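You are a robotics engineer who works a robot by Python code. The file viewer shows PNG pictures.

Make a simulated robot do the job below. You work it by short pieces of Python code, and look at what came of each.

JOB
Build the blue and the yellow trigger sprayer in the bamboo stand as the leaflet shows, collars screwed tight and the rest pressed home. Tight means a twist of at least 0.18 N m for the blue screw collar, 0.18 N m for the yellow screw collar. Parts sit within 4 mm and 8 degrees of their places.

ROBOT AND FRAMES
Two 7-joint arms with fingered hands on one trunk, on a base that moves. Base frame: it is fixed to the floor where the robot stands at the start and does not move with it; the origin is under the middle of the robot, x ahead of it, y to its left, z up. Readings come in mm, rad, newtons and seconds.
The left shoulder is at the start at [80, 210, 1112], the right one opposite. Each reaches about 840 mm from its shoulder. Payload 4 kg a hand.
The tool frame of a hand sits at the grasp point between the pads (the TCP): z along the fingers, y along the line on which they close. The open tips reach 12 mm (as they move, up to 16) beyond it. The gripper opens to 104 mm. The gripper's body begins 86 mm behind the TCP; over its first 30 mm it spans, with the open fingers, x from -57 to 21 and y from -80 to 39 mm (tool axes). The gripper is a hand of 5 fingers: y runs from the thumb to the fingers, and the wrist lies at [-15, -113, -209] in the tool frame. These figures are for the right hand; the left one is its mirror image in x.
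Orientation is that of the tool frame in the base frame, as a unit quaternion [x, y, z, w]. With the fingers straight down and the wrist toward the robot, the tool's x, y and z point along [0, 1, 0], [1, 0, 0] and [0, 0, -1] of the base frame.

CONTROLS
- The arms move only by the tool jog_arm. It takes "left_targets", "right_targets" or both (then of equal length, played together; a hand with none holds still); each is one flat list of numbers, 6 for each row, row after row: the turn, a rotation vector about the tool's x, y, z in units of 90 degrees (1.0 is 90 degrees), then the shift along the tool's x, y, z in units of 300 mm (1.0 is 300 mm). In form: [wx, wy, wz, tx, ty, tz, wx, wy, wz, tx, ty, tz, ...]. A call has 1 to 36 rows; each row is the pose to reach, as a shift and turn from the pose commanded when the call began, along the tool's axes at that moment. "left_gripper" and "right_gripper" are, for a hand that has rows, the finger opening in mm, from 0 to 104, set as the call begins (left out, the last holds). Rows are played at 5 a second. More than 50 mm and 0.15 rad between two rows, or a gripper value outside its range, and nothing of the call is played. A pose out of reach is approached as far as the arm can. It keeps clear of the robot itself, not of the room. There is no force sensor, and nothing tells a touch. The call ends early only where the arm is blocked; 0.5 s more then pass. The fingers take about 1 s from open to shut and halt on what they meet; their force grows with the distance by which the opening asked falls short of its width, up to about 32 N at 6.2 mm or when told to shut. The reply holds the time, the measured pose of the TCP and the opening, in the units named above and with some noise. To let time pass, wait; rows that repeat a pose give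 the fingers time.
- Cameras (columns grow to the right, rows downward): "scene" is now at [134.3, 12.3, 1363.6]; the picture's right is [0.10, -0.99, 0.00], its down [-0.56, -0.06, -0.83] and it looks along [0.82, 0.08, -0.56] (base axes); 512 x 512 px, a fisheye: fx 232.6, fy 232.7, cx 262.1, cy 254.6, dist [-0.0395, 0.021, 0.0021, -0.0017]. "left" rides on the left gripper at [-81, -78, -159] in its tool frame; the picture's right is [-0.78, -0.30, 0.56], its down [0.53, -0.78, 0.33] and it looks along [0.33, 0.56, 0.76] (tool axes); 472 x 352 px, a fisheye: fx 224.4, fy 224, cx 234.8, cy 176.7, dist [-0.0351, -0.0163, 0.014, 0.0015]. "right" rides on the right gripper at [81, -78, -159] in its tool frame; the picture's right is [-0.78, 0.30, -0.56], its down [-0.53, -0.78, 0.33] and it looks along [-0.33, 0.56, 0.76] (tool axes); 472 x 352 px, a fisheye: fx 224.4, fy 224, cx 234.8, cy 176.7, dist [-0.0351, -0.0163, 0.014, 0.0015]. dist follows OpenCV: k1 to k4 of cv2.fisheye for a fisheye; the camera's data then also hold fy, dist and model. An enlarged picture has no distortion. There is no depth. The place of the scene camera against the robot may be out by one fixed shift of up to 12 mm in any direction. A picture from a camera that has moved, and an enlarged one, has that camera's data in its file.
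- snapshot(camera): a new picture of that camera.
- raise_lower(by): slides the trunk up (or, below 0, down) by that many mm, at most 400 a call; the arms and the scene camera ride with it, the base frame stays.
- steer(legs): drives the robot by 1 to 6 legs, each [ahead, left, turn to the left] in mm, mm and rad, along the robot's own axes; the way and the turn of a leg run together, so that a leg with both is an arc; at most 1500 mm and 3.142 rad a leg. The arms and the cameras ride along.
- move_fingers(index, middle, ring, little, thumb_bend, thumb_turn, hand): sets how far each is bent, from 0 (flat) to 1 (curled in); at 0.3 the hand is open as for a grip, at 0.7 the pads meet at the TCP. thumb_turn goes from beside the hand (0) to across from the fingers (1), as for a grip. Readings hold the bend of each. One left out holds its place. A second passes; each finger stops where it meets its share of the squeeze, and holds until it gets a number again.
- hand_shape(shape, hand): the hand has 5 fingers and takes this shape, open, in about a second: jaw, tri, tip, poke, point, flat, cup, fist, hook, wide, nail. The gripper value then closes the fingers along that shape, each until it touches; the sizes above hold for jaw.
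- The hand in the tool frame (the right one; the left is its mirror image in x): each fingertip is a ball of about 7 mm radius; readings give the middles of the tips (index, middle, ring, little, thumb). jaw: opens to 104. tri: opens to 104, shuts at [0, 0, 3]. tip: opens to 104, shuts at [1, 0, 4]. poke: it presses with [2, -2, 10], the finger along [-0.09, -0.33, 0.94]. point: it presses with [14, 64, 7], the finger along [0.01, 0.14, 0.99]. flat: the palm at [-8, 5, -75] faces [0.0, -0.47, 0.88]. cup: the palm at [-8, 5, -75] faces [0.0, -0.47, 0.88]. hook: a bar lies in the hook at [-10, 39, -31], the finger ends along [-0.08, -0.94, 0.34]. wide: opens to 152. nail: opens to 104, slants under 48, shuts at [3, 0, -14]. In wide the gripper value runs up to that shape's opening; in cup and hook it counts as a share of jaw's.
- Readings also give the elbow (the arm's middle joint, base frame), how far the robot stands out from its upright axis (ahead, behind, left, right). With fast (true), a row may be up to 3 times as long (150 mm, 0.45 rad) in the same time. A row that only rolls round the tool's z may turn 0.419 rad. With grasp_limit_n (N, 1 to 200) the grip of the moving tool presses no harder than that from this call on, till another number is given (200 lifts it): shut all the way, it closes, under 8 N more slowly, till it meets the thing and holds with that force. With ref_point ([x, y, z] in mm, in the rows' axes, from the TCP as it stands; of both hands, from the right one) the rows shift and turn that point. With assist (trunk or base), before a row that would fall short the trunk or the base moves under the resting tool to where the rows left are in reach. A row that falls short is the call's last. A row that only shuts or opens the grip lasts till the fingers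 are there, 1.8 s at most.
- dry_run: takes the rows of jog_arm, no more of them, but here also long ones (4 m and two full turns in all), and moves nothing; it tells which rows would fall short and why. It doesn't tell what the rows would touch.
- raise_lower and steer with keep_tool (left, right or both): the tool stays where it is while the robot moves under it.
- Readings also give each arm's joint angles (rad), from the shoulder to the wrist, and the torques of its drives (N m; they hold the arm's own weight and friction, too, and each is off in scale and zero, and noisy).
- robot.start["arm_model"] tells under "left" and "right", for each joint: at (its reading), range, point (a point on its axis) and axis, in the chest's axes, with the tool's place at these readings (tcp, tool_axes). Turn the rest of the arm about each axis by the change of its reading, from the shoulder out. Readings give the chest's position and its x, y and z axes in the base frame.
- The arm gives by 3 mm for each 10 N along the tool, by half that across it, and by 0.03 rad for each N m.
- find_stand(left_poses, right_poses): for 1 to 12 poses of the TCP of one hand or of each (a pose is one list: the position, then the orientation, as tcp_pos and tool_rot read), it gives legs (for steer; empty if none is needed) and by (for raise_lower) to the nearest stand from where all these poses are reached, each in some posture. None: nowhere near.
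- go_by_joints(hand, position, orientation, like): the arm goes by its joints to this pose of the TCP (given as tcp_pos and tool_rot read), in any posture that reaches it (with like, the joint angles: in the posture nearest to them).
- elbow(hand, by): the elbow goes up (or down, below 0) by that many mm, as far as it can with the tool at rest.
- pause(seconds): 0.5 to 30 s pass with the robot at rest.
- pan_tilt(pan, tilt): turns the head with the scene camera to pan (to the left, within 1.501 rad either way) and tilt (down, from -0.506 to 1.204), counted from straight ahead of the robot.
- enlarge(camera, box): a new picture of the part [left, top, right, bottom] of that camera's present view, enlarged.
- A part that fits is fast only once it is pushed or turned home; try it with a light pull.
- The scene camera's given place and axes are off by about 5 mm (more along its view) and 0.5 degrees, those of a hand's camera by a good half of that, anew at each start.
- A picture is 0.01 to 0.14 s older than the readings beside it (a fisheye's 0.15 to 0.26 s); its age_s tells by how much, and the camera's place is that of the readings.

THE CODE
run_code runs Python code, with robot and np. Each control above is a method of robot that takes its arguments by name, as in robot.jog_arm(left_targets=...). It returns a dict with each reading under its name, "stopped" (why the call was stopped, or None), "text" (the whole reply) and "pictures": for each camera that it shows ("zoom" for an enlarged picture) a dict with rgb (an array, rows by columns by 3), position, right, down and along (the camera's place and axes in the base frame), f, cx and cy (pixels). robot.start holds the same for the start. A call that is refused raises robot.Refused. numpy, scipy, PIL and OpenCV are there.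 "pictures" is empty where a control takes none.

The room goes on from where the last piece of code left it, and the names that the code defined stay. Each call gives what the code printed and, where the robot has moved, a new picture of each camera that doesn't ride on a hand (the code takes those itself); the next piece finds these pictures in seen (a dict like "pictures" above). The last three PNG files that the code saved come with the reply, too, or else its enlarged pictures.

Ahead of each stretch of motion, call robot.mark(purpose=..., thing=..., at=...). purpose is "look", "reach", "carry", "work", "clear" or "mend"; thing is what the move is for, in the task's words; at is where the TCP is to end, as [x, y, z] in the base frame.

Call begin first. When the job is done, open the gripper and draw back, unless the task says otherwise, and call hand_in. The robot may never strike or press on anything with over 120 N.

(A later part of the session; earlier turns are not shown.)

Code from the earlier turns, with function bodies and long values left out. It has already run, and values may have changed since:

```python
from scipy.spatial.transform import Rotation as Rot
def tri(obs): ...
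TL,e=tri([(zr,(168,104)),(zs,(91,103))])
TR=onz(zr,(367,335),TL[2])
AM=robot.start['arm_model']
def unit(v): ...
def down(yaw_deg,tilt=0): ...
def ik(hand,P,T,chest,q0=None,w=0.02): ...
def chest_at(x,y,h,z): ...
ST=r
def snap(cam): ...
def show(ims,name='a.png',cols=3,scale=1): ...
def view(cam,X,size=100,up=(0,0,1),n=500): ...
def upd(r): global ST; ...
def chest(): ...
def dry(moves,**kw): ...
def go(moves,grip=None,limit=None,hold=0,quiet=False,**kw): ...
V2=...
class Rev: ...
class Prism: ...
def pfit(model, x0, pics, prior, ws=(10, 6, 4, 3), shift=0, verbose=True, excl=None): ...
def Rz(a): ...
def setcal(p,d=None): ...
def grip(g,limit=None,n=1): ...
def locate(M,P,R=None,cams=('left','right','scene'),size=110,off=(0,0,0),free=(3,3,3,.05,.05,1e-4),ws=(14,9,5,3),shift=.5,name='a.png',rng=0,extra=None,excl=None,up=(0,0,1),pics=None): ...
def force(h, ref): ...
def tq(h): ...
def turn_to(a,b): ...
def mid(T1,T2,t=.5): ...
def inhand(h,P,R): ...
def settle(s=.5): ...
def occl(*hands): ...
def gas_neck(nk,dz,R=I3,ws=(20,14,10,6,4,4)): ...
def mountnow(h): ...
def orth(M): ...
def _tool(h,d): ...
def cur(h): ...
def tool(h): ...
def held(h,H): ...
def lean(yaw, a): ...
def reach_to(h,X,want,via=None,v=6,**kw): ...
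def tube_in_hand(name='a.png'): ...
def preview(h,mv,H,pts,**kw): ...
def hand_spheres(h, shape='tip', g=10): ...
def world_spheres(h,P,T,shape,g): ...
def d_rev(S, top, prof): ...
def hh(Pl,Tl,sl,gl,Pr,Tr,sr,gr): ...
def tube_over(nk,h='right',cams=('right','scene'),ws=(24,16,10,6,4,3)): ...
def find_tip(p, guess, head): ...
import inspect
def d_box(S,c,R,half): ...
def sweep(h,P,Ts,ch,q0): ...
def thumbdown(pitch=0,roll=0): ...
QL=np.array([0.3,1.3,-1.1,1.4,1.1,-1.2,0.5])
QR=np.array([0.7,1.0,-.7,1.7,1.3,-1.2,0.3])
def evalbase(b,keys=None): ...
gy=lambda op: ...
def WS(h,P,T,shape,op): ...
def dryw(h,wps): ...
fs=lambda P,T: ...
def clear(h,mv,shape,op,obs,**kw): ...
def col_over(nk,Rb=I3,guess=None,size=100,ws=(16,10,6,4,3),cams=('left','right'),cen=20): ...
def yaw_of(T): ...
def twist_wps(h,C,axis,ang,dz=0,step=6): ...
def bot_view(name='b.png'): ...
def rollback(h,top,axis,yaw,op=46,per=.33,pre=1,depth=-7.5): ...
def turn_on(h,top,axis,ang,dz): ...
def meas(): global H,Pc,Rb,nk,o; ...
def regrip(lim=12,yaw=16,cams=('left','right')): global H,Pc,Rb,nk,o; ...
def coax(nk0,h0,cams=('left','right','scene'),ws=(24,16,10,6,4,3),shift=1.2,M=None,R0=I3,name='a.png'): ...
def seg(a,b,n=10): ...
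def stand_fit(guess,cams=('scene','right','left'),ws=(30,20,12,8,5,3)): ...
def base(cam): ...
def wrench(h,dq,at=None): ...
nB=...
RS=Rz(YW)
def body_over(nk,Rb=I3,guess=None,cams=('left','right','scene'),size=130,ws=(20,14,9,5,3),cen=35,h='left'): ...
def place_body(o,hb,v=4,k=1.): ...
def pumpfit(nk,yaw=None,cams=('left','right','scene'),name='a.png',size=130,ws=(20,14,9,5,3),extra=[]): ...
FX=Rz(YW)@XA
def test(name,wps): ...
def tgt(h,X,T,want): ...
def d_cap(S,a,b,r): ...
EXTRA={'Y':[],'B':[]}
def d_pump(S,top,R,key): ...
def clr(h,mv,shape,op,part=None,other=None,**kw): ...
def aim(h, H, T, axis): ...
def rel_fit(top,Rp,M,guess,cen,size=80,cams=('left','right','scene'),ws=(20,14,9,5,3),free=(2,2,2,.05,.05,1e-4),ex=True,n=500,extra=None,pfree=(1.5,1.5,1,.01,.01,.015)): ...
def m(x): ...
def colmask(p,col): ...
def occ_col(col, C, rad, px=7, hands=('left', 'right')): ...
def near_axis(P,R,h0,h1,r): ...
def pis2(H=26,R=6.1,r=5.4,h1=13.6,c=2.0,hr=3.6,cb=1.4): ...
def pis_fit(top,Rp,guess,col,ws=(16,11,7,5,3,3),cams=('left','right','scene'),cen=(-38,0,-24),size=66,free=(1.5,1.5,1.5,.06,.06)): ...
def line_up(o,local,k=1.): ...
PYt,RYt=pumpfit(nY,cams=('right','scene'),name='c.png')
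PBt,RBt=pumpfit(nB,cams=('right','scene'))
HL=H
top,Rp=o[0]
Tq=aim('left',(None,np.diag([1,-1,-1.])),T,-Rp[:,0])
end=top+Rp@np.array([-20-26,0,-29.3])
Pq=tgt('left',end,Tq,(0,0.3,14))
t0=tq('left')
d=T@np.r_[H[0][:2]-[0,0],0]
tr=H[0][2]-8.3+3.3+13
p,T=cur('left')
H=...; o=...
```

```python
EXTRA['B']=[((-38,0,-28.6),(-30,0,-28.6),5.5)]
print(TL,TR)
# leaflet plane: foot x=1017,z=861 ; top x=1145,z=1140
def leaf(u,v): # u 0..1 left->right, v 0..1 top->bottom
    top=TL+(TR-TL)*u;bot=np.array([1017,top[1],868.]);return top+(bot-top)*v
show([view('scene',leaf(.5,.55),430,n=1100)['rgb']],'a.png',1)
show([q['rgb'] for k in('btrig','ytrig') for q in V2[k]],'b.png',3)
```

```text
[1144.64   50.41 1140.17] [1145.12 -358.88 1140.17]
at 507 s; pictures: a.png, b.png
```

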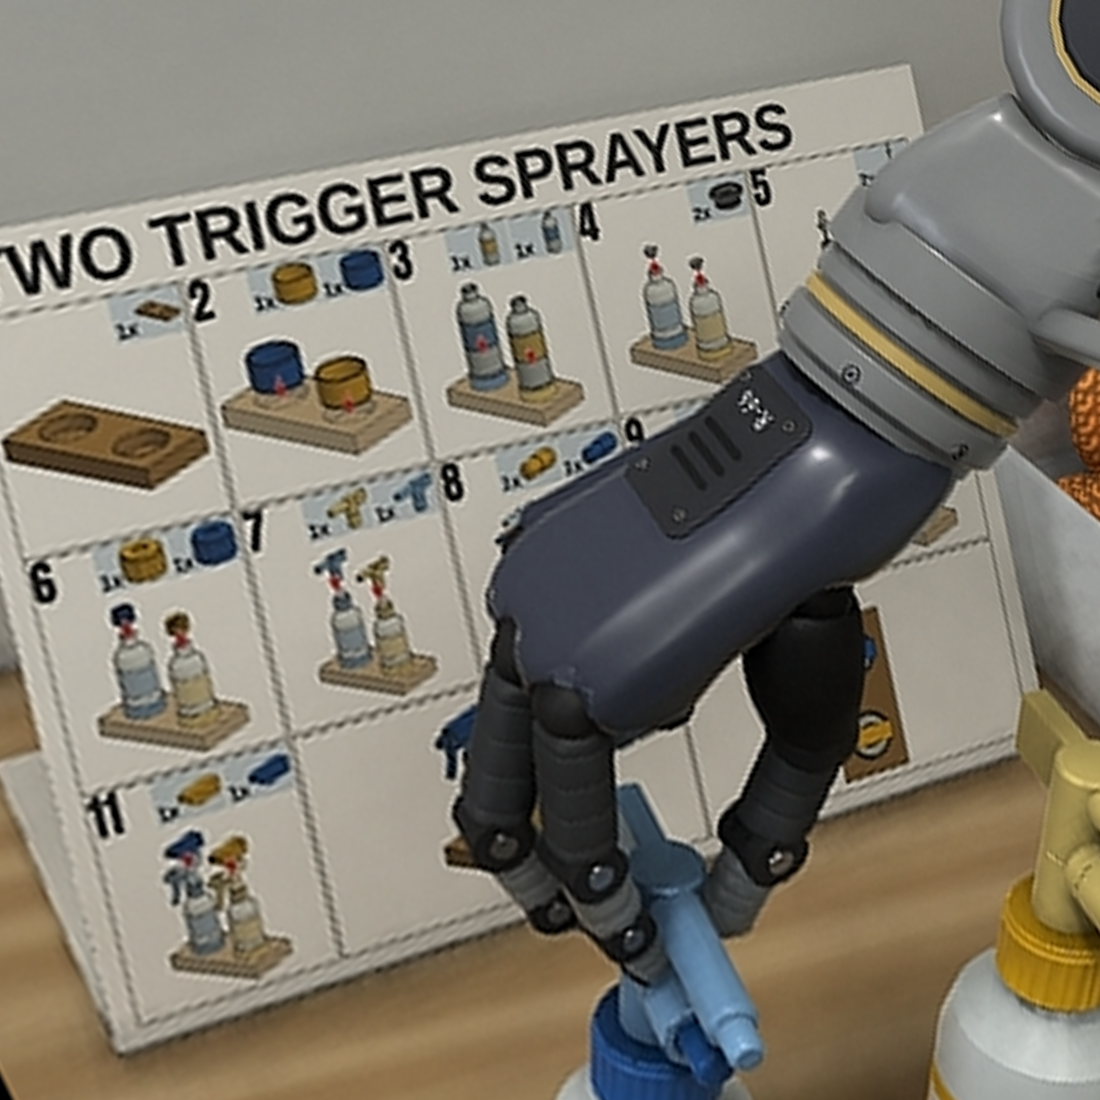

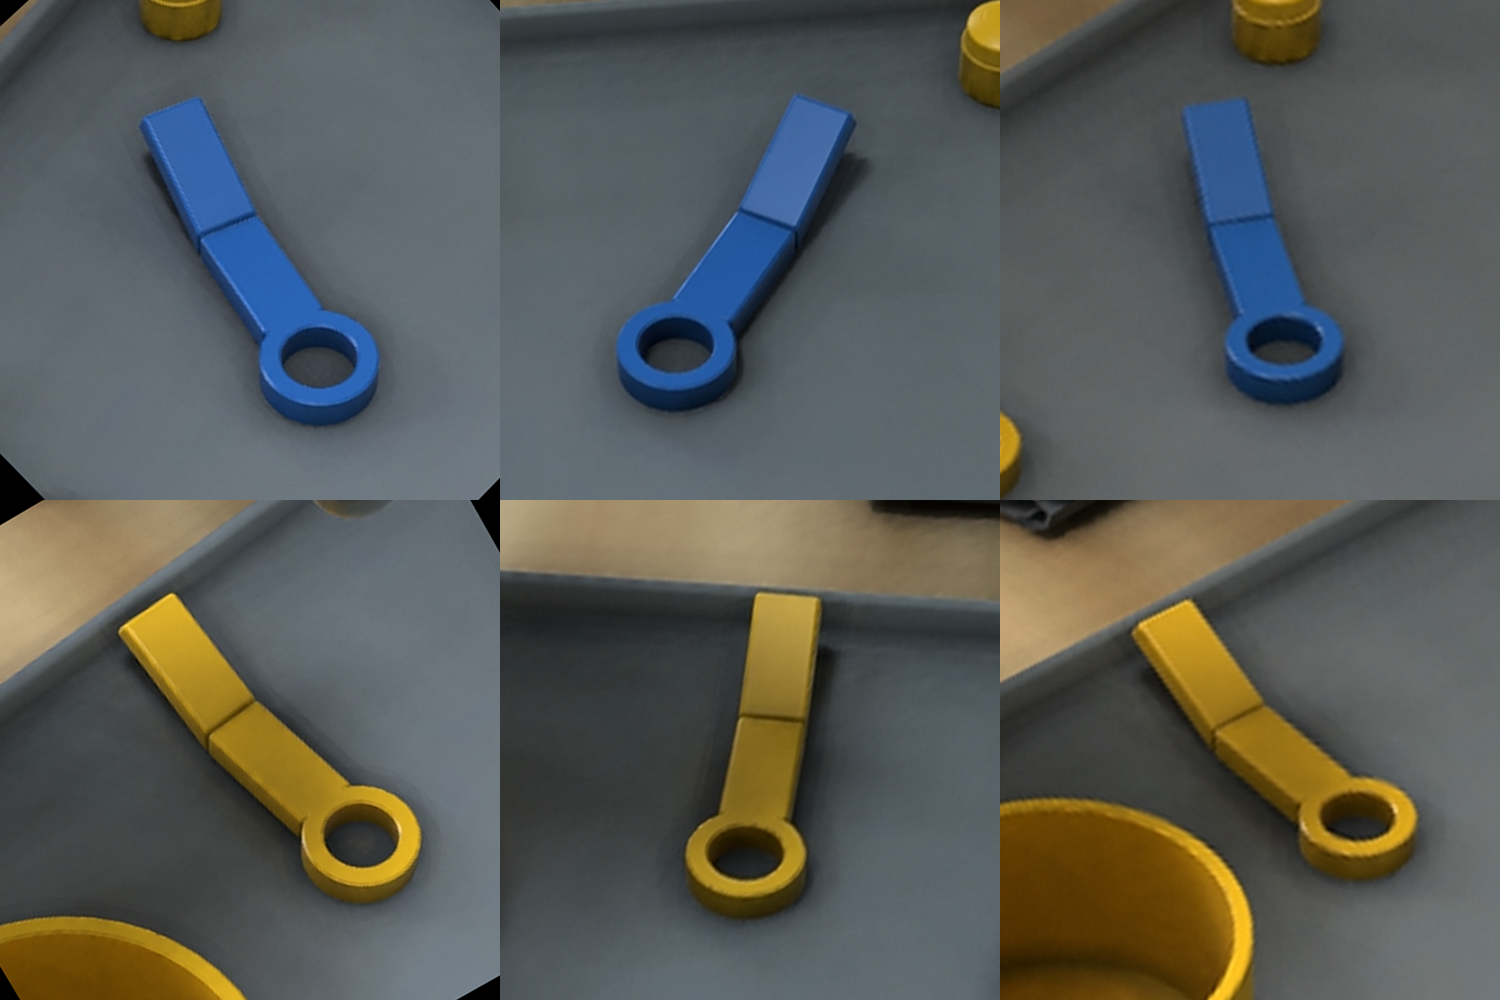

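```python
def trigM(R=10.7,r=6.9,th=6,w=6.3,L1=34,zt=-.8,zb=-5.2,xe=63,ze=9,t2=4.4):
    d=unit(np.array([xe-L1,ze-zt]));nn=np.array([d[1],-d[0]])
    A=np.array([L1+.3,zt]);B=np.array([xe,ze])
    return [Rev([(r,-th),(R,-th),(R,0),(r,0)],nosil=(3,)),Prism([(9,zt),(L1,zt),(L1,zb),(9,zb)],-w,w,skip=(0,3)),Prism([tuple(A),tuple(B),tuple(B+nn*t2),tuple(A+nn*t2)],-w,w,skip=(0,3))]
T0=np.array([10.7,6.9,6,6.3,34,-.8,-5.2,63,9,4.4]);ims=[];TRG={}
for k,az in(('btrig',48),('ytrig',90)):
    pcs=V2[k]
    tipe={'btrig':[(172,108),(325,106),(215,103)],'ytrig':[(146,111),(288,96),(162,113)]}[k];knee={'btrig':[(228,225),(268,220),(243,222)],'ytrig':[(231,219),(272,217),(240,220)]}[k];rc={'btrig':[(319,354),(177,344),(285,342)],'ytrig':[(361,332),(246,348),(359,316)]}[k]
    E,K,C=[tri(list(zip(pcs,q)))[0] for q in(tipe,knee,rc)];az=np.arctan2(*(E-C)[[1,0]]);print(k,C,(K-C)@Rz(az),(E-C)@Rz(az),np.degrees(az))
    T0[4]=((K-C)@Rz(az))[0];T0[7:9]=((E-C)@Rz(az))[[0,2]]
    m=lambda x:[(trigM(*x[6:]),x[:3],Rz(az)@Rot.from_rotvec(x[3:6]).as_matrix())]
    x=pfit(m,np.r_[C,0,0,0,T0],pcs,np.r_[1,1,1,.01,.03,.03,[.6]*10],(8,6,4,3,3),.8,True);ims+=pfit.ims;TRG[k]=(m(x)[0][1:],x[6:])
show(ims,'b.png',3)
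show([view('left',leaf(.45,.83),200,n=750)['rgb'],view('left',leaf(.75,.55),200,n=750)['rgb']],'a.png',2)
```

```text
btrig [946.27 539.11 874.67] [36.02  0.01 -0.02] [59.93  0.   10.48] 51.56063530496973
fit [945.39 538.73 874.26   0.01   0.02   0.01  10.88   6.91   5.83   6.38  36.31  -0.33  -5.74  60.28  10.25   4.77] inl [85, 219, 90] of [245, 243, 241] ('shift', array([ 0.25, -0.39, -0.37,  0.98, -0.72, -0.08]))
ytrig [886.77 566.54 875.52] [35.85  0.06 -0.71] [60.39  0.    9.5 ] 83.77397092290482
fit [886.66 566.56 875.82   0.     0.04   0.01  10.29   7.     5.19   6.61  36.45  -1.67  -5.4   60.92   9.59   3.5 ] inl [110, 140, 101] of [263, 246, 253] ('shift', array([-0.2 , -0.12,  0.14, -0.29,  0.27,  0.37]))
at 507 s; pictures: b.png, a.png
```

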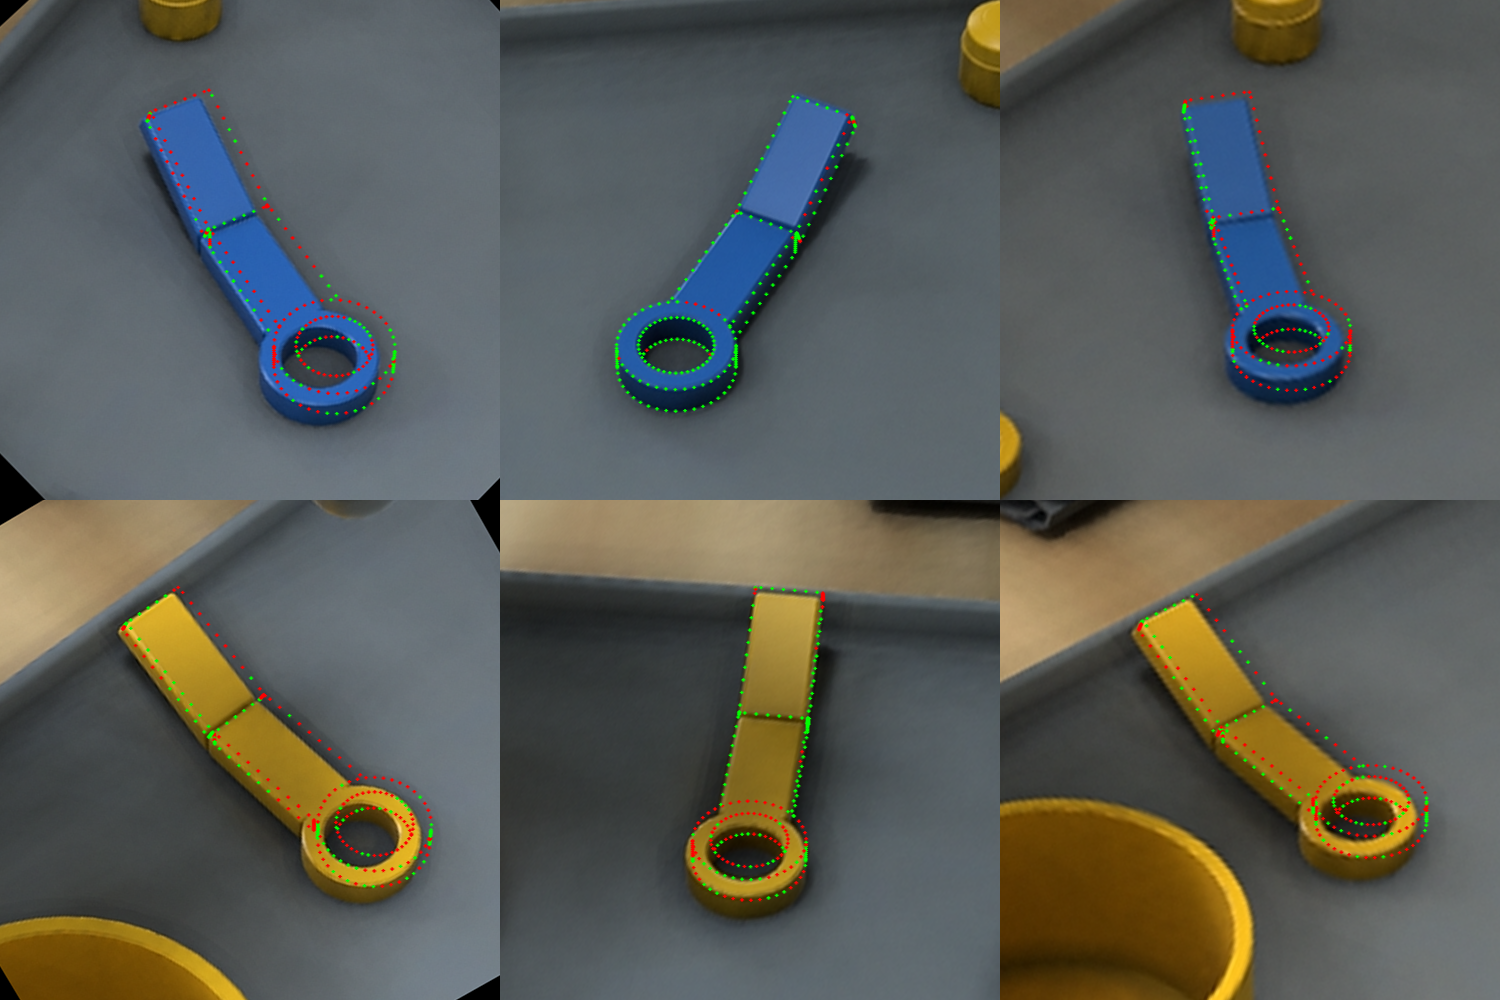

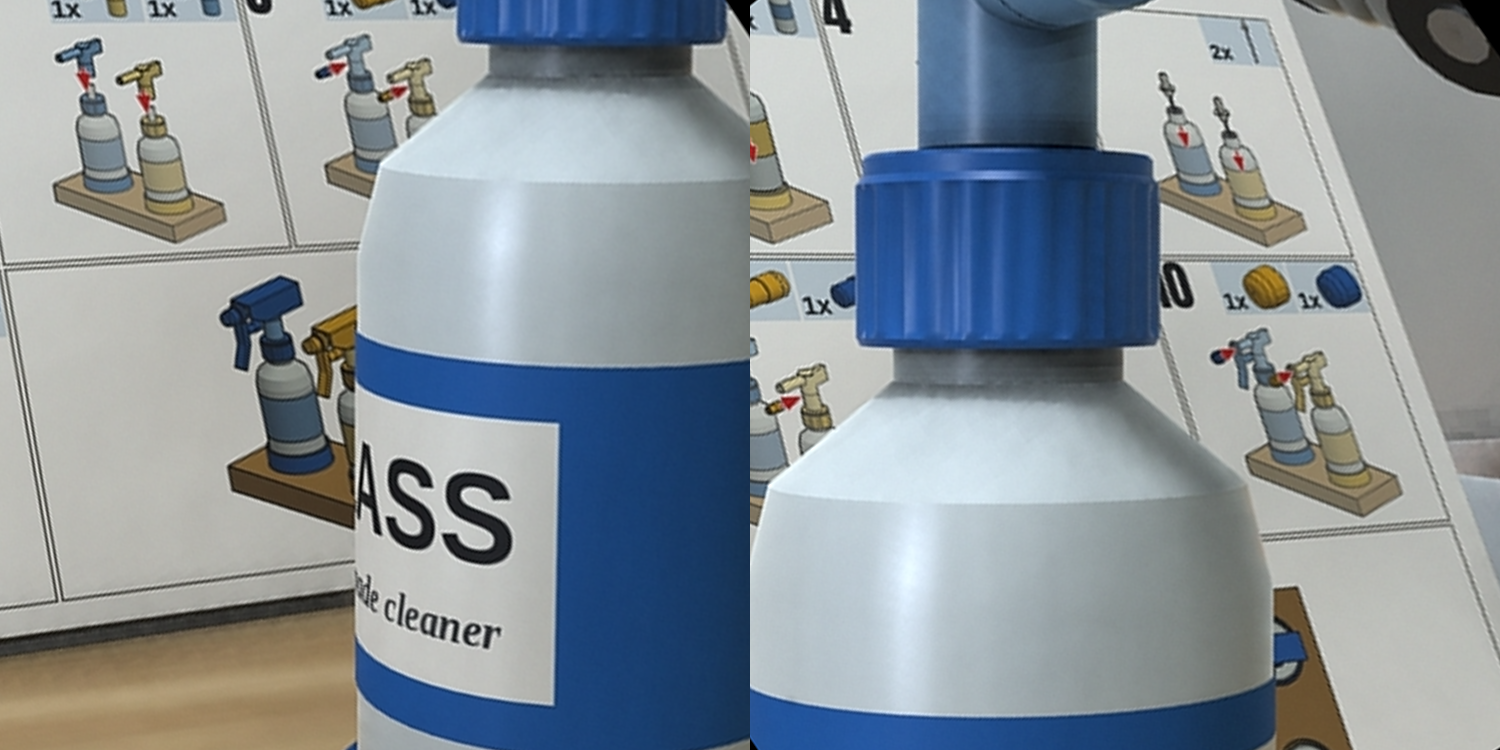

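```python
TD0=np.array([10.88,6.91,5.83,6.38,36.3,-.35,-5.6,60.3,10.2,4.8]);TM=trigM(*TD0)
bt=np.array([945.7,540.7,870.9]);yt=np.array([886.6,568.6,870.9]);azb,azy=51.6,83.8
tY=PYt+RS@np.array([-52,0,-6.7]);tB=PBt+RS@np.array([-52,0,-6.7])
KEY={'ytr':('left',yt+[0,0,5],down(azy+90-5)),'ytr+':('left',yt+[0,0,60],down(azy+90-5)),'btr':('left',bt+[0,0,5],down(azb+90-5)),'ynoz':('left',[1025,604,878],down(10)),
 'trY':('left',tY,thumbdown(0,5)),'trY-':('left',tY-FX*35,thumbdown(0,5)),'trB':('left',tB,thumbdown(0,5)),'trB-':('left',tB-FX*35,thumbdown(0,5)),
 'pumpY':('right',PYt-[0,0,10],down(83)),'pumpB':('right',PBt-[0,0,10],down(83))}
print(chest()[0],ST.get('base_pos'),[k for k in ST])
for b in[(333.7,122,-.25,1181),(350,122,-.25,1181),(365,122,-.15,1181)]: evalbase(b)
print(robot.find_stand(left_poses=[fs(*KEY[k][1:]) for k in('ytr','ytr+','btr','trY','trY-','trB','trB-')],right_poses=[fs(*KEY[k][1:]) for k in('pumpY','pumpB')])['text'])
```

```text
[ 334.6  125.9 1203.6] None ['stopped', 'text', 't', 'left_tcp_pos', 'left_tool_rot', 'left_opening', 'left_shape', 'left_bend', 'left_fingertips', 'left_joint angles', 'left_joint torques', 'left_elbow', 'right_tcp_pos', 'right_tool_rot', 'right_opening', 'right_shape', 'right_bend', 'right_fingertips', 'right_joint angles', 'right_joint torques', 'right_elbow', 'trunk travel left (down, up)', 'robot x, y, heading', 'stands out', 'chest position', 'chest axes', 'head pan, tilt', 'pictures']
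base (333.7, 122, -0.25, 1181)
  ytr    [ 0.79  1.48 -2.1   0.31  1.76 -1.91  2.67] err 0.0 mg 0.09 elb [ 711.  474. 1165.] d 514
  ytr+   [ 0.82  1.62 -2.2   0.4   1.9  -1.97  2.68] err 0.0 mg 0.04 elb [ 707.  479. 1208.] d 514
  btr    [ 0.68  1.47 -1.97  0.37  1.43 -1.78  2.31] err 0.0 mg 0.23 elb [ 727.  447. 1161.] d 508
  ynoz   [ 0.91  1.03 -0.21  0.75  0.41 -1.16 -0.36] err 0.0 mg 0.71 elb [ 656.  460. 1010.] d 465
  trY    [-0.25  0.9  -1.27  1.75 -0.5  -1.3  -0.44] err 0.0 mg 0.71 elb [675. 211. 990.] d 350
  trY-   [-0.41  0.73 -1.09  1.79 -0.64 -1.31 -0.58] err 0.0 mg 0.69 elb [627. 201. 952.] d 301
  trB    [ 0.21  0.45 -1.33  2.18 -0.55 -1.11 -0.84] err 0.0 mg 0.39 elb [591. 320. 910.] d 322
  trB-   [ 0.16  0.41 -1.4   2.23 -0.67 -1.21 -0.81] err 0.0 mg 0.34 elb [583. 314. 906.] d 312
  pumpY  [ 0.74  1.65 -1.3   1.18  2.15 -1.61 -1.15] err 0.0 mg 0.39 elb [ 507. -364. 1199.] d 514
  pumpB  [ 0.51  1.59 -1.22  1.29  1.99 -1.5  -0.85] err 0.0 mg 0.51 elb [ 565. -322. 1181.] d 499
base (350, 122, -0.25, 1181)
  ytr    [ 0.87  1.53 -2.16  0.5   1.84 -1.87  2.75] err 0.0 mg 0.13 elb [ 713.  494. 1183.] d 518
  ytr+   [ 0.89  1.67 -2.24  0.57  1.96 -1.93  2.75] err 0.0 mg 0.08 elb [ 709.  494. 1224.] d 515
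  btr    [ 0.77  1.52 -2.03  0.55  1.51 -1.77  2.4 ] err 0.0 mg 0.24 elb [ 732.  468. 1175.] d 513
  ynoz   [ 0.94  0.97 -0.21  0.85  0.4  -1.2  -0.36] err 0.0 mg 0.81 elb [660. 459. 998.] d 456
  trY    [-0.31  0.84 -1.21  1.76 -0.55 -1.32 -0.49] err 0.0 mg 0.69 elb [675. 204. 977.] d 332
  trY-   [-0.47  0.71 -1.07  1.8  -0.68 -1.35 -0.59] err 0.0 mg 0.66 elb [634. 195. 948.] d 290
  trB    [ 0.19  0.45 -1.37  2.2  -0.6  -1.16 -0.81] err 0.0 mg 0.37 elb [608. 316. 910.] d 320
  trB-   [ 0.11  0.4  -1.42  2.24 -0.72 -1.26 -0.8 ] err 0.0 mg 0.32 elb [596. 309. 904.] d 306
  pumpY  [ 0.79  1.64 -1.29  1.26  2.16 -1.61 -1.13] err 0.0 mg 0.40 elb [ 509. -371. 1197.] d 517
  pumpB  [ 0.55  1.58 -1.21  1.37  2.   -1.49 -0.82] err 0.0 mg 0.51 elb [ 572. -330. 1179.] d 502
base (365, 122, -0.15, 1181)
  ytr    [ 0.76  1.54 -2.17  0.51  1.87 -1.87  2.78] err 0.0 mg 0.13 elb [ 713.  501. 1184.] d 512
  ytr+   [ 0.77  1.67 -2.24  0.58  1.98 -1.93  2.77] err 0.0 mg 0.08 elb [ 708.  501. 1226.] d 510
  btr    [ 0.64  1.51 -2.    0.54  1.48 -1.79  2.41] err 0.0 mg 0.22 elb [ 731.  475. 1171.] d 506
  ynoz   [ 0.91  0.99 -0.45  0.87  0.54 -1.17 -0.26] err 0.0 mg 0.83 elb [ 644.  489. 1002.] d 459
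  trY    [-0.42  0.91 -1.26  1.72 -0.5  -1.33 -0.43] err 0.0 mg 0.68 elb [684. 208. 994.] d 327
  trY-   [-0.54  0.81 -1.16  1.75 -0.61 -1.38 -0.51] err 0.0 mg 0.63 elb [651. 197. 969.] d 293
  trB    [ 0.03  0.51 -1.34  2.15 -0.59 -1.18 -0.76] err 0.0 mg 0.41 elb [620. 320. 918.] d 321
  trB-   [-0.06  0.43 -1.35  2.2  -0.71 -1.26 -0.79] err 0.0 mg 0.37 elb [598. 310. 907.] d 297
  pumpY  [ 1.01  1.63 -1.27  1.41  2.18 -1.6  -1.08] err 0.0 mg 0.41 elb [ 514. -382. 1193.] d 524
  pumpB  [ 0.75  1.57 -1.2   1.53  2.01 -1.48 -0.75] err 0.0 mg 0.53 elb [ 585. -345. 1174.] d 515
legs: [[0.0, 75.0, 0.0], [0.0, 0.0, -0.262]]
by: 0.0
at 507 s; pictures: scene
```

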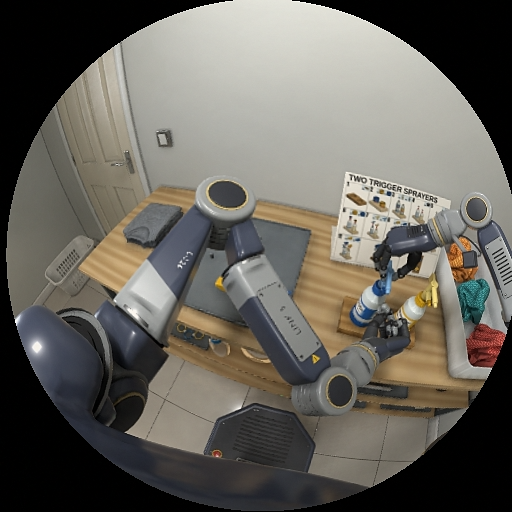

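```python
Q0={}
def margin(b,keys):
    ch=chest_at(*b);out=[]
    for k in keys:
        h,P,T=KEY[k];q0=Q0.get(k)
        if q0 is None:
            q0=(QL if h=='left' else QR).copy();q0[6]={'y':2.4,'b':2.2,'t':-.6,'p':-1}[k[0]] if k!='ynoz' else 0
        r=ik(h,P,T,ch,q0);Q0.setdefault(k,r[0]);rg=np.array(AM[h]['range']);out.append(np.minimum(r[0]-rg[:,0],rg[:,1]-r[0]).min()-r[1]*.05)
    return np.round(out,2)
keys=['ytr','ytr+','btr','trY','trB-','pumpY','pumpB']
for b in[(350,122,-.25,1181),(350,122,-.25,1240),(350,170,-.25,1181),(350,170,-.25,1240),(338,197,-.31,1181),(338,197,-.31,1240),(370,170,-.25,1240),(370,170,-.25,1280),(370,122,-.25,1260)]:
    print(b,margin(b,keys))
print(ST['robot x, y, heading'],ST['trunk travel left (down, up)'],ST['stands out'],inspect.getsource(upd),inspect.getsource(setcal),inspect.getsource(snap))
```

```text
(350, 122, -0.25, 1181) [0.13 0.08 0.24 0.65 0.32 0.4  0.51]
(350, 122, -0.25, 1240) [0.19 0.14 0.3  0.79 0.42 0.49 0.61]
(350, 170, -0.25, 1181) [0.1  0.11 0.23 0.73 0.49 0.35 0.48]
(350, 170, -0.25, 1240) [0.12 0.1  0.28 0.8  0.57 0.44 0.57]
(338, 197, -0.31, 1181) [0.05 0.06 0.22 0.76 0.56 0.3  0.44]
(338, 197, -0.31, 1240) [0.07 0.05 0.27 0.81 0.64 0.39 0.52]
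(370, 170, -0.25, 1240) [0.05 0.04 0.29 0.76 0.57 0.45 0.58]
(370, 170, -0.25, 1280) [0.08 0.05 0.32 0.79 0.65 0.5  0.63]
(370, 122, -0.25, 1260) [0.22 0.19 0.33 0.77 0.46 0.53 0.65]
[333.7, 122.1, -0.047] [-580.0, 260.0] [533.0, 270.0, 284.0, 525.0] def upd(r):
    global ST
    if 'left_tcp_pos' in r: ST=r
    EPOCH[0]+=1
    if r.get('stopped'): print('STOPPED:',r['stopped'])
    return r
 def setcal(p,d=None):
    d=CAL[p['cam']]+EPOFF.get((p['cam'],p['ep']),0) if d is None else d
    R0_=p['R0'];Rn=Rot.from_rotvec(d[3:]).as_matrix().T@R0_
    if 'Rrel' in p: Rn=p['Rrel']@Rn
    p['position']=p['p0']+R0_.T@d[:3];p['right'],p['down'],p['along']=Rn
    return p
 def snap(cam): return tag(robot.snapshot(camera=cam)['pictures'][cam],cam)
at 507 s; pictures: none, as the robot has not moved
```

```python
p,T=cur('left');Tw=down(20)
mv={'left':[(np.array([690,10,1085.]),mid(T,Tw,.1),25),(np.array([740,130,1110.]),mid(T,Tw,.4)),(np.array([850,330,1060.]),mid(T,Tw,.8)),(np.array([890,470,1020.]),Tw)]}
clr('left',mv,'tri',36,other=('tri',12),blend=30);r=dry(mv,blend=30)
if 'every row' in r['text']:
    robot.mark(purpose='reach',thing='blue trigger',at=[float(x) for x in bt+[0,0,5]])
    go(mv,blend=30,grip={'left':38});print(ST['left_fingertips'])
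    grip({'right':42},limit=200);pr0=cur('right')
    r=upd(robot.steer(legs=[[18,1,-0.2]],keep_tool='right'));print(r['robot x, y, heading'],cur('right')[0]-pr0[0],cur('left')[0],chest()[0])
```

```text
Y [97, 116, 136, 151, 166, 179, 192, 205, 222, 242, 265, 283, 286, 294, 306, 323, 345, 375, 413, 453, 496, 518]
B [27, 27, 36, 48, 59, 71, 82, 97, 113, 131, 150, 173, 184, 186, 193, 207, 227, 256, 293, 332, 374, 396]
hand [61, 69, 72, 71, 69, 74, 79, 86, 95, 103, 112, 128, 151, 177, 173, 175, 185, 208, 241, 280, 323, 346]
low [997, 1006, 1015, 1023, 1030, 1039, 1050, 1062, 1074, 1083, 1082, 1076, 1069, 1063, 1057, 1051, 1045, 1038, 1029, 1021, 1013, 1009]
22 rows: every row is in reach
left fingertips at the last pose, as now bent (base frame): [[893.0, 462.0, 1018.0], [880.0, 476.0, 1023.0], [879.0, 492.0, 1086.0], [874.0, 503.0, 1091.0], [899.0, 473.0, 1023.0]]
left t 512.2 rows 22 at [ 888.89  467.58 1019.99] err [-1.11 -2.42 -0.01] rot [-3.52  3.25 -1.12] open 38.5
[[-8.8, 25.9, 3.9], [8.7, 26.0, 4.5], [24.7, -7.2, -55.1], [36.7, -7.8, -62.4], [-0.2, -26.7, 3.2]]
right t 513.7 open 41.8 tips [[8.4, 27.8, 4.2], [-8.2, 27.7, 3.6], [-25.5, -6.5, -56.9], [-35.8, -7.8, -62.1], [-1.1, -29.1, 2.9]] at [794.6, -47.0, 1073.5]
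[346.8, 125.8, -0.249] [-1.19  0.25  1.59] [ 963.23  349.49 1020.4 ] [ 353.9  125.4 1207. ]
at 516 s; pictures: scene
```

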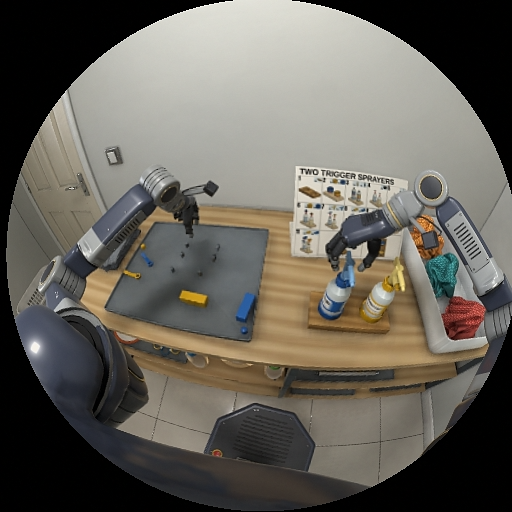

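```python
PBt,RBt=pumpfit(nB,cams=('right','scene'),name='b.png');Hr=inhand('right',PBt,RBt)
ims=[]
def trig_loc(P,R,cams=('left','scene','right'),free=(2,2,.7,.005,.01,.04),ws=(20,14,9,5,3),name='a.png',size=100):
    return locate(TM,P,R,size=size,off=(25,0,0),free=free,ws=ws,excl=occl('left','right'),cams=cams,name=name,shift=.8)
bt,Rbt=trig_loc(bt,Rz(np.radians(azb)),name=None);ims+=pfit.ims
yt,Ryt=trig_loc(yt,Rz(np.radians(azy)),name=None);ims+=pfit.ims
show(ims,'a.png',3)
azb,azy=[np.degrees(np.arctan2(R[1,0],R[0,0])) for R in(Rbt,Ryt)];print(azb,azy)
TI5=thumbdown(0,5);tY=PYt+RS@np.array([-52,0,-6.7]);tB=PBt+RS@np.array([-52,0,-6.7])
for nm,X,az in(('blue',bt,azb),('yellow',yt,azy)):
    Tt=down(az+85)
    test(nm,[(np.array([930,480,980.]),down(80)),(X+[0,0,50],Tt),(X+[0,0,5],Tt),(X+[0,-10,50],Tt)])
```

```text
neck [ 795.    -48.96 1026.94] top [ 795.04  -48.79 1085.94] axis [  0.07   0.3  100.  ] yaw err 0.8 inl [342, 379]
 in hand [-1.89 -0.94 -8.96] z [   0.12    0.31 -100.  ] x [-99.92   3.95  -0.11]
loc [945.05 542.13 871.35] sd [0.7  0.86 0.57] zaxis [-0.64 -0.83 99.99] xaxis [62.17 78.32  1.05] inl [0, 205, 162] sh [ 0.    0.    0.02  0.75  0.01 -1.32]
loc [885.66 569.21 871.54] sd [0.5  0.72 0.52] zaxis [ -0.14  -0.54 100.  ] xaxis [11.49 99.34  0.55] inl [157, 218, 163] sh [ 0.12  0.06 -0.27  0.73  0.22 -1.33]
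51.55779446456382 83.40184354417558
blue every row is in reach
yellow every row is in reach
at 516 s; pictures: scene, b.png, a.png
```

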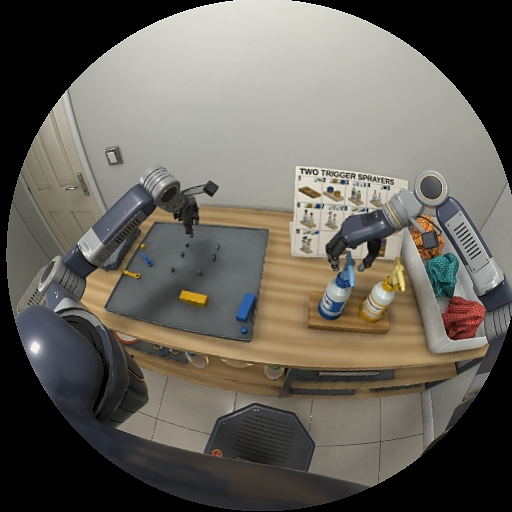

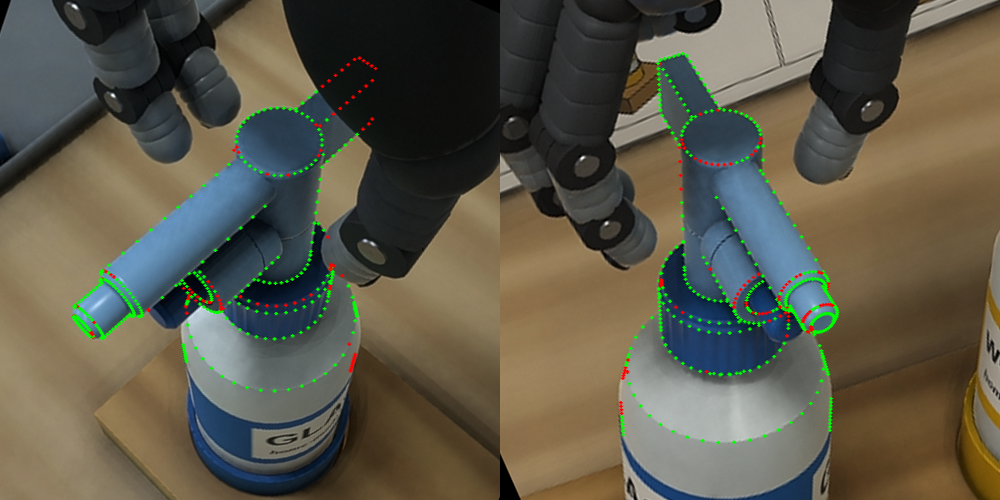

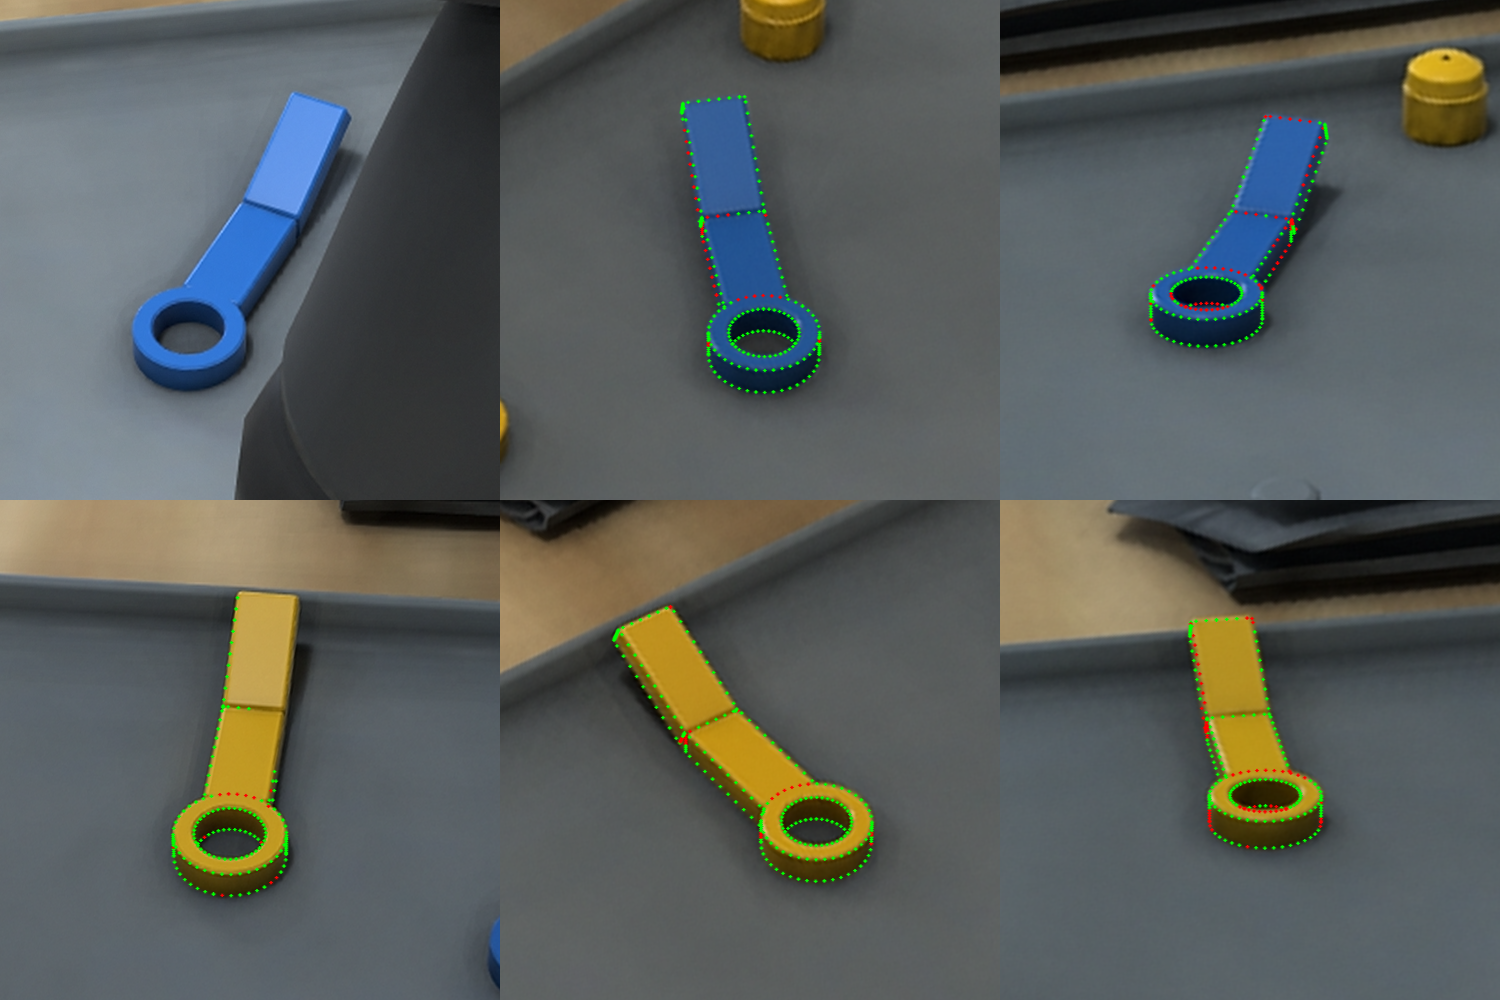

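```python
Tt=down(azb+90,-1.8);p,T=cur('left');print(yaw_of(T),Tt[:,1])
Pt_=tgt('left',bt,Tt,(0.5,1.1,4.6))
mv={'left':[(np.array([950,470,975.]),down(80)),(Pt_+[0,-4,48],down(azb+80,-1.8)),(Pt_+[0,0,12],Tt,12)]}
r=dry(mv,blend=30)
if 'every row' in r['text']:
    go(mv,blend=30,grip={'left':36});settle()
    bt,Rbt=trig_loc(bt,Rbt);H=inhand('left',bt,Rbt);print(ST['left_fingertips'],ST['left_joint angles'])
```

```text
8.428870896644705 [-0.78  0.62 -0.03]
21 rows: every row is in reach
left fingertips at the last pose, as now bent (base frame): [[932.0, 566.0, 883.0], [921.0, 552.0, 883.0], [936.0, 520.0, 943.0], [929.0, 510.0, 950.0], [968.0, 526.0, 885.0]]
left t 520.7 rows 21 at [944.44 541.67 887.12] err [-1.68 -0.26 -0.86] rot [-3.45  4.88 -3.71] open 36.4
loc [945.15 540.24 871.22] sd [0.49 0.56 0.37] zaxis [-0.79 -1.07 99.99] xaxis [62.31 78.21  1.33] inl [225, 154, 114] sh [ 0.19 -0.67 -0.31 -0.17  1.07  0.7 ]
 in hand [ 0.81 -0.87 15.99] z [  1.84  -3.02 -99.94] x [-99.98   0.26  -1.85]
[[-8.3, 27.2, 3.8], [8.8, 25.1, 3.8], [24.7, -7.2, -55.1], [36.7, -7.8, -62.4], [-0.1, -25.0, 3.2]] [0.768, 1.276, -1.175, 0.511, 0.663, -1.951, 2.346]
at 521 s; pictures: scene, a.png
```

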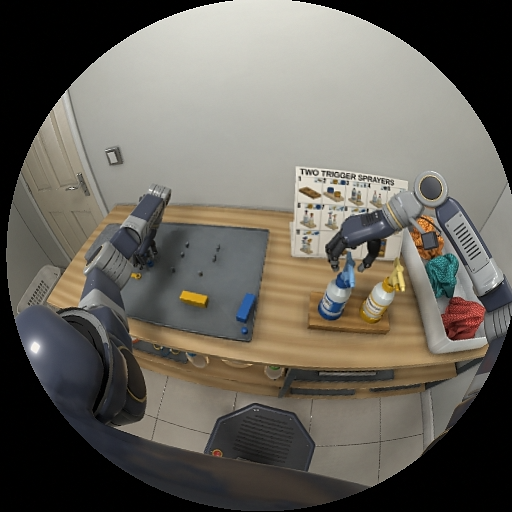

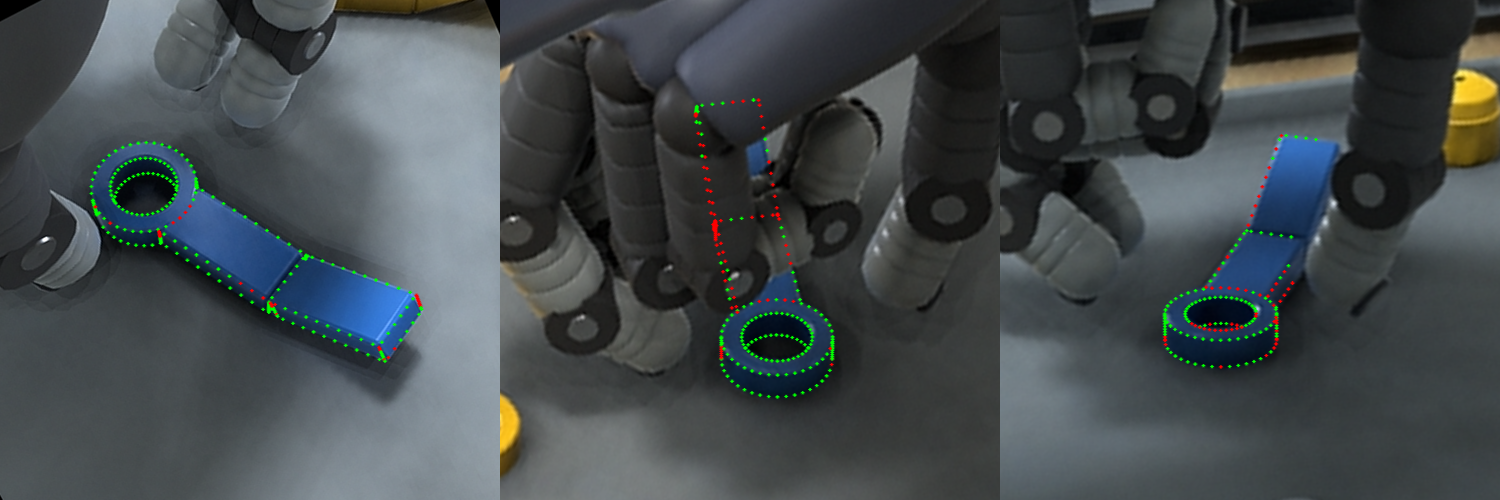

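```python
import inspect
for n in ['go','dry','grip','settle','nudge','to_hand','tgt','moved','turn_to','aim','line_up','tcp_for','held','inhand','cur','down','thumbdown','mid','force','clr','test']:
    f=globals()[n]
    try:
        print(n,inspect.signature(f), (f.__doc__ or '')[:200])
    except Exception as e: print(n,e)
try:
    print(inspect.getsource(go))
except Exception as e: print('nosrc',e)
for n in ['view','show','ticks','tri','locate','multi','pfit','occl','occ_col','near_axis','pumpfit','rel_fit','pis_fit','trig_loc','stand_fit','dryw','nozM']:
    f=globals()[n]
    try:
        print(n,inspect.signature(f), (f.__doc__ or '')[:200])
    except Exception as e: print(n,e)
print(cur('left'),cur('right'))
```

```text
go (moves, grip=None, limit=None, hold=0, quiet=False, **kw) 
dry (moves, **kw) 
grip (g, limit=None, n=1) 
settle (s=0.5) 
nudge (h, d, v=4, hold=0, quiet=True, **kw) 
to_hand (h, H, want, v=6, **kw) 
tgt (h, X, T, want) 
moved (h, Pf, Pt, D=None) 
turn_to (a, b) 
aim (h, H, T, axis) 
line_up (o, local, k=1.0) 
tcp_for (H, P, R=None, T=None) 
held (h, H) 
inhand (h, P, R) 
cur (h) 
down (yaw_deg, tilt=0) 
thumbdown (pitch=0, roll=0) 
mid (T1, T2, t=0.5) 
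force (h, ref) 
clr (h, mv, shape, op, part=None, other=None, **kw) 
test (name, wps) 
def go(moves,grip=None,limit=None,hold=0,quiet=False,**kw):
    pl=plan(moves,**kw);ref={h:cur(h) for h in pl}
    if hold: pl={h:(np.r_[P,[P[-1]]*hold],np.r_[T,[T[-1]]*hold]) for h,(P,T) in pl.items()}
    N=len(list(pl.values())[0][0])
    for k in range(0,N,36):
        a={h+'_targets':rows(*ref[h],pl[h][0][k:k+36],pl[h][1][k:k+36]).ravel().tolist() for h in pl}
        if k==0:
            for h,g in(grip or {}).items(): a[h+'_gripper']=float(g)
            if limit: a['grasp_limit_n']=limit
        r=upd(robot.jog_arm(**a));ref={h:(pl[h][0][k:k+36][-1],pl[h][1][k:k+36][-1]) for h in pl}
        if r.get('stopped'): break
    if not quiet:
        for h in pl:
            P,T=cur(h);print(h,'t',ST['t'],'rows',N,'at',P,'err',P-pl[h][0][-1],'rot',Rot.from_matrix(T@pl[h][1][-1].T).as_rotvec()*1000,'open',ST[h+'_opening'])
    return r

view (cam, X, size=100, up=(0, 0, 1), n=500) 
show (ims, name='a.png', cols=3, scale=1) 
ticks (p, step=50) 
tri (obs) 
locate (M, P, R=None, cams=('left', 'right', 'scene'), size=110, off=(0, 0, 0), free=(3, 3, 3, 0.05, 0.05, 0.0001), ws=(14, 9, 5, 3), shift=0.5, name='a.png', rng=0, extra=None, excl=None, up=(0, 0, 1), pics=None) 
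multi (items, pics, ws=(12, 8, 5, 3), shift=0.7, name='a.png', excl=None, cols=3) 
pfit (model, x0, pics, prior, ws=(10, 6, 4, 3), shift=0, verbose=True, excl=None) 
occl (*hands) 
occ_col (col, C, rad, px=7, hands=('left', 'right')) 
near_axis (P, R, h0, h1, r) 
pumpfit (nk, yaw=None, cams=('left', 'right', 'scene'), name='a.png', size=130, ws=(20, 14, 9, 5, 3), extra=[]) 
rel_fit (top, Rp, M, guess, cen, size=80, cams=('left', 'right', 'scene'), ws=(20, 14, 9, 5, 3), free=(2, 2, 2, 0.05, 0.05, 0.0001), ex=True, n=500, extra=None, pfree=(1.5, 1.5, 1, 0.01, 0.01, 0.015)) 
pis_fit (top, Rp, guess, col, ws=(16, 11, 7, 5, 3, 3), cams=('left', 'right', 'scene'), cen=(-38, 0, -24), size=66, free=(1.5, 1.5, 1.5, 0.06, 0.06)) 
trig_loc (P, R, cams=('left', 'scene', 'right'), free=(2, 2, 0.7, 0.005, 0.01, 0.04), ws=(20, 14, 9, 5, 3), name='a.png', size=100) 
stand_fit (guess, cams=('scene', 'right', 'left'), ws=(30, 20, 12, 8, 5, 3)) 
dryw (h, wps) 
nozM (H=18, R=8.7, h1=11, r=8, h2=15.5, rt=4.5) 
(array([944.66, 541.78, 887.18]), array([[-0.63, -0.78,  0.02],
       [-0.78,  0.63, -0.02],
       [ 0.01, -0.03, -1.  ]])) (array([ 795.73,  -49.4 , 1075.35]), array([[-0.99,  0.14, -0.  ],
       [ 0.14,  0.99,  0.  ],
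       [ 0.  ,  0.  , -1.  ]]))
at 521 s; pictures: none, as the robot has not moved
```

```python
o=trig_loc(bt,Rz(np.radians(azb)))
```

```text
loc [945.06 540.07 871.09] sd [0.49 0.56 0.37] zaxis [ -0.45  -0.72 100.  ] xaxis [62.09 78.39  0.84] inl [222, 155, 109] sh [ 0.3  -0.58 -0.36 -0.21  1.02  0.5 ]
at 521 s; pictures: a.png
```

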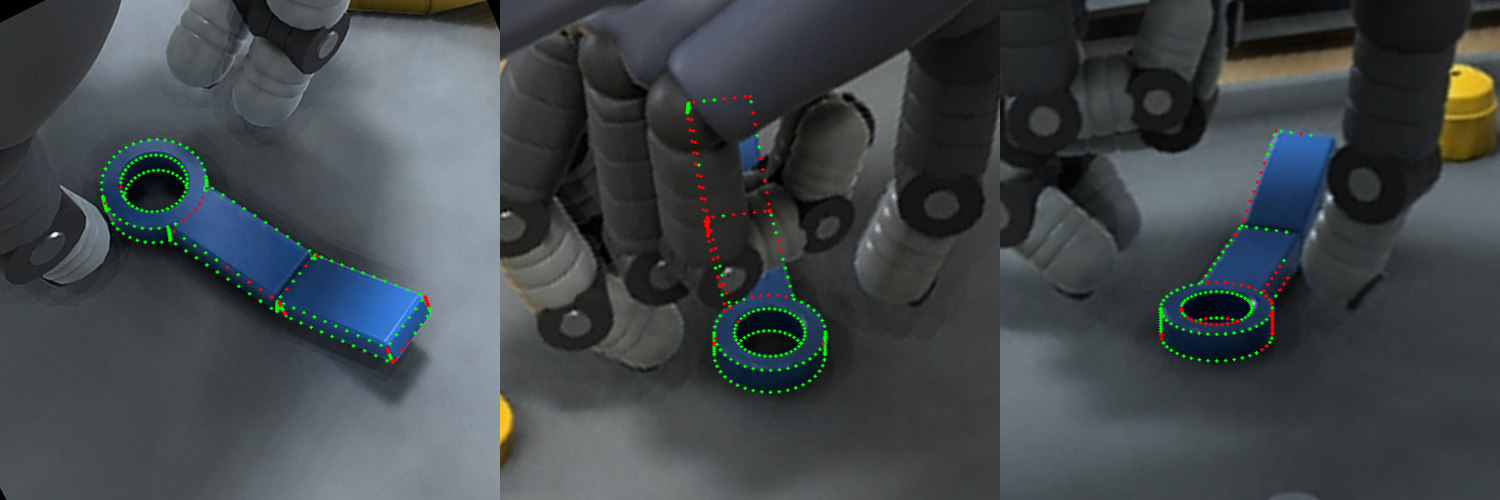

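```python
bt,Rbt=o
H=inhand('left',bt,Rbt)
print(ST['left_fingertips']);print(ST['right_fingertips'])
print({k:v for k,v in ST.items() if 'left' in k and 'finger' in k})
p,T=tool('left');print(p,T)
```

```text
in hand [ 1.01 -0.9  16.12] z [  1.36  -3.06 -99.94] x [-99.99   0.56  -1.38]
[[-8.3, 27.2, 3.8], [8.8, 25.1, 3.8], [24.7, -7.2, -55.1], [36.7, -7.8, -62.4], [-0.1, -25.0, 3.2]]
[[8.4, 27.8, 4.2], [-8.2, 27.7, 3.6], [-25.5, -6.5, -56.9], [-36.2, -7.5, -61.6], [-1.1, -29.1, 2.9]]
{'left_fingertips': [[-8.3, 27.2, 3.8], [8.8, 25.1, 3.8], [24.7, -7.2, -55.1], [36.7, -7.8, -62.4], [-0.1, -25.0, 3.2]]}
[944.66 541.78 887.18] [[-0.63 -0.78  0.02]
 [-0.78  0.63 -0.02]
 [ 0.01 -0.03 -1.  ]]
at 521 s; pictures: none, as the robot has not moved
```

```python
robot.mark(purpose='reach',thing='blue trigger',at=[945,540,876])
P,T=cur('left');Pl=P+T@(H[0]-np.array([.5,1.1,4.6]))
Pr,Tr=cur('right');d=np.array([.4,-1.1,.5])
t0=tq('left')
go({'left':[(Pl,T,8)],'right':[(Pr+Tr@d,Tr,8)]},grip={'right':0},limit=18)
print('dF',force('left',t0),ST['left_fingertips'],ST['right_opening'],ST['right_fingertips'])
o=trig_loc(bt,Rbt);H=inhand('left',*o)
```

```text
left t 522.0 rows 2 at [948.22 541.07 877.47] err [2.09 1.2  1.75] rot [ 3.55 -0.4  -0.24] open 36.7
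right t 522.0 rows 2 at [ 794.59  -49.05 1076.5 ] err [-0.58  1.38  1.64] rot [-0.27 -1.78 -1.23] open 24.4
dF [0.53 0.12 3.9 ] [[-7.7, 25.3, 3.5], [8.8, 25.1, 3.8], [24.7, -7.2, -55.1], [36.7, -7.8, -62.4], [-0.1, -25.0, 3.2]] 24.4 [[8.7, 18.7, 5.0], [-8.4, 17.5, 3.7], [-25.5, -6.5, -56.9], [-36.2, -7.5, -61.6], [0.6, -19.8, 3.1]]
loc [945.85 540.9  871.18] sd [0.49 0.56 0.36] zaxis [ -0.33  -0.78 100.  ] xaxis [62.07 78.4   0.82] inl [223, 119, 145] sh [ 0.17  0.04 -0.4   0.58  0.86 -0.83]
 in hand [1.61 1.92 6.24] z [  1.03  -3.01 -99.95] x [-99.99   0.61  -1.05]
at 522 s; pictures: scene, a.png
```

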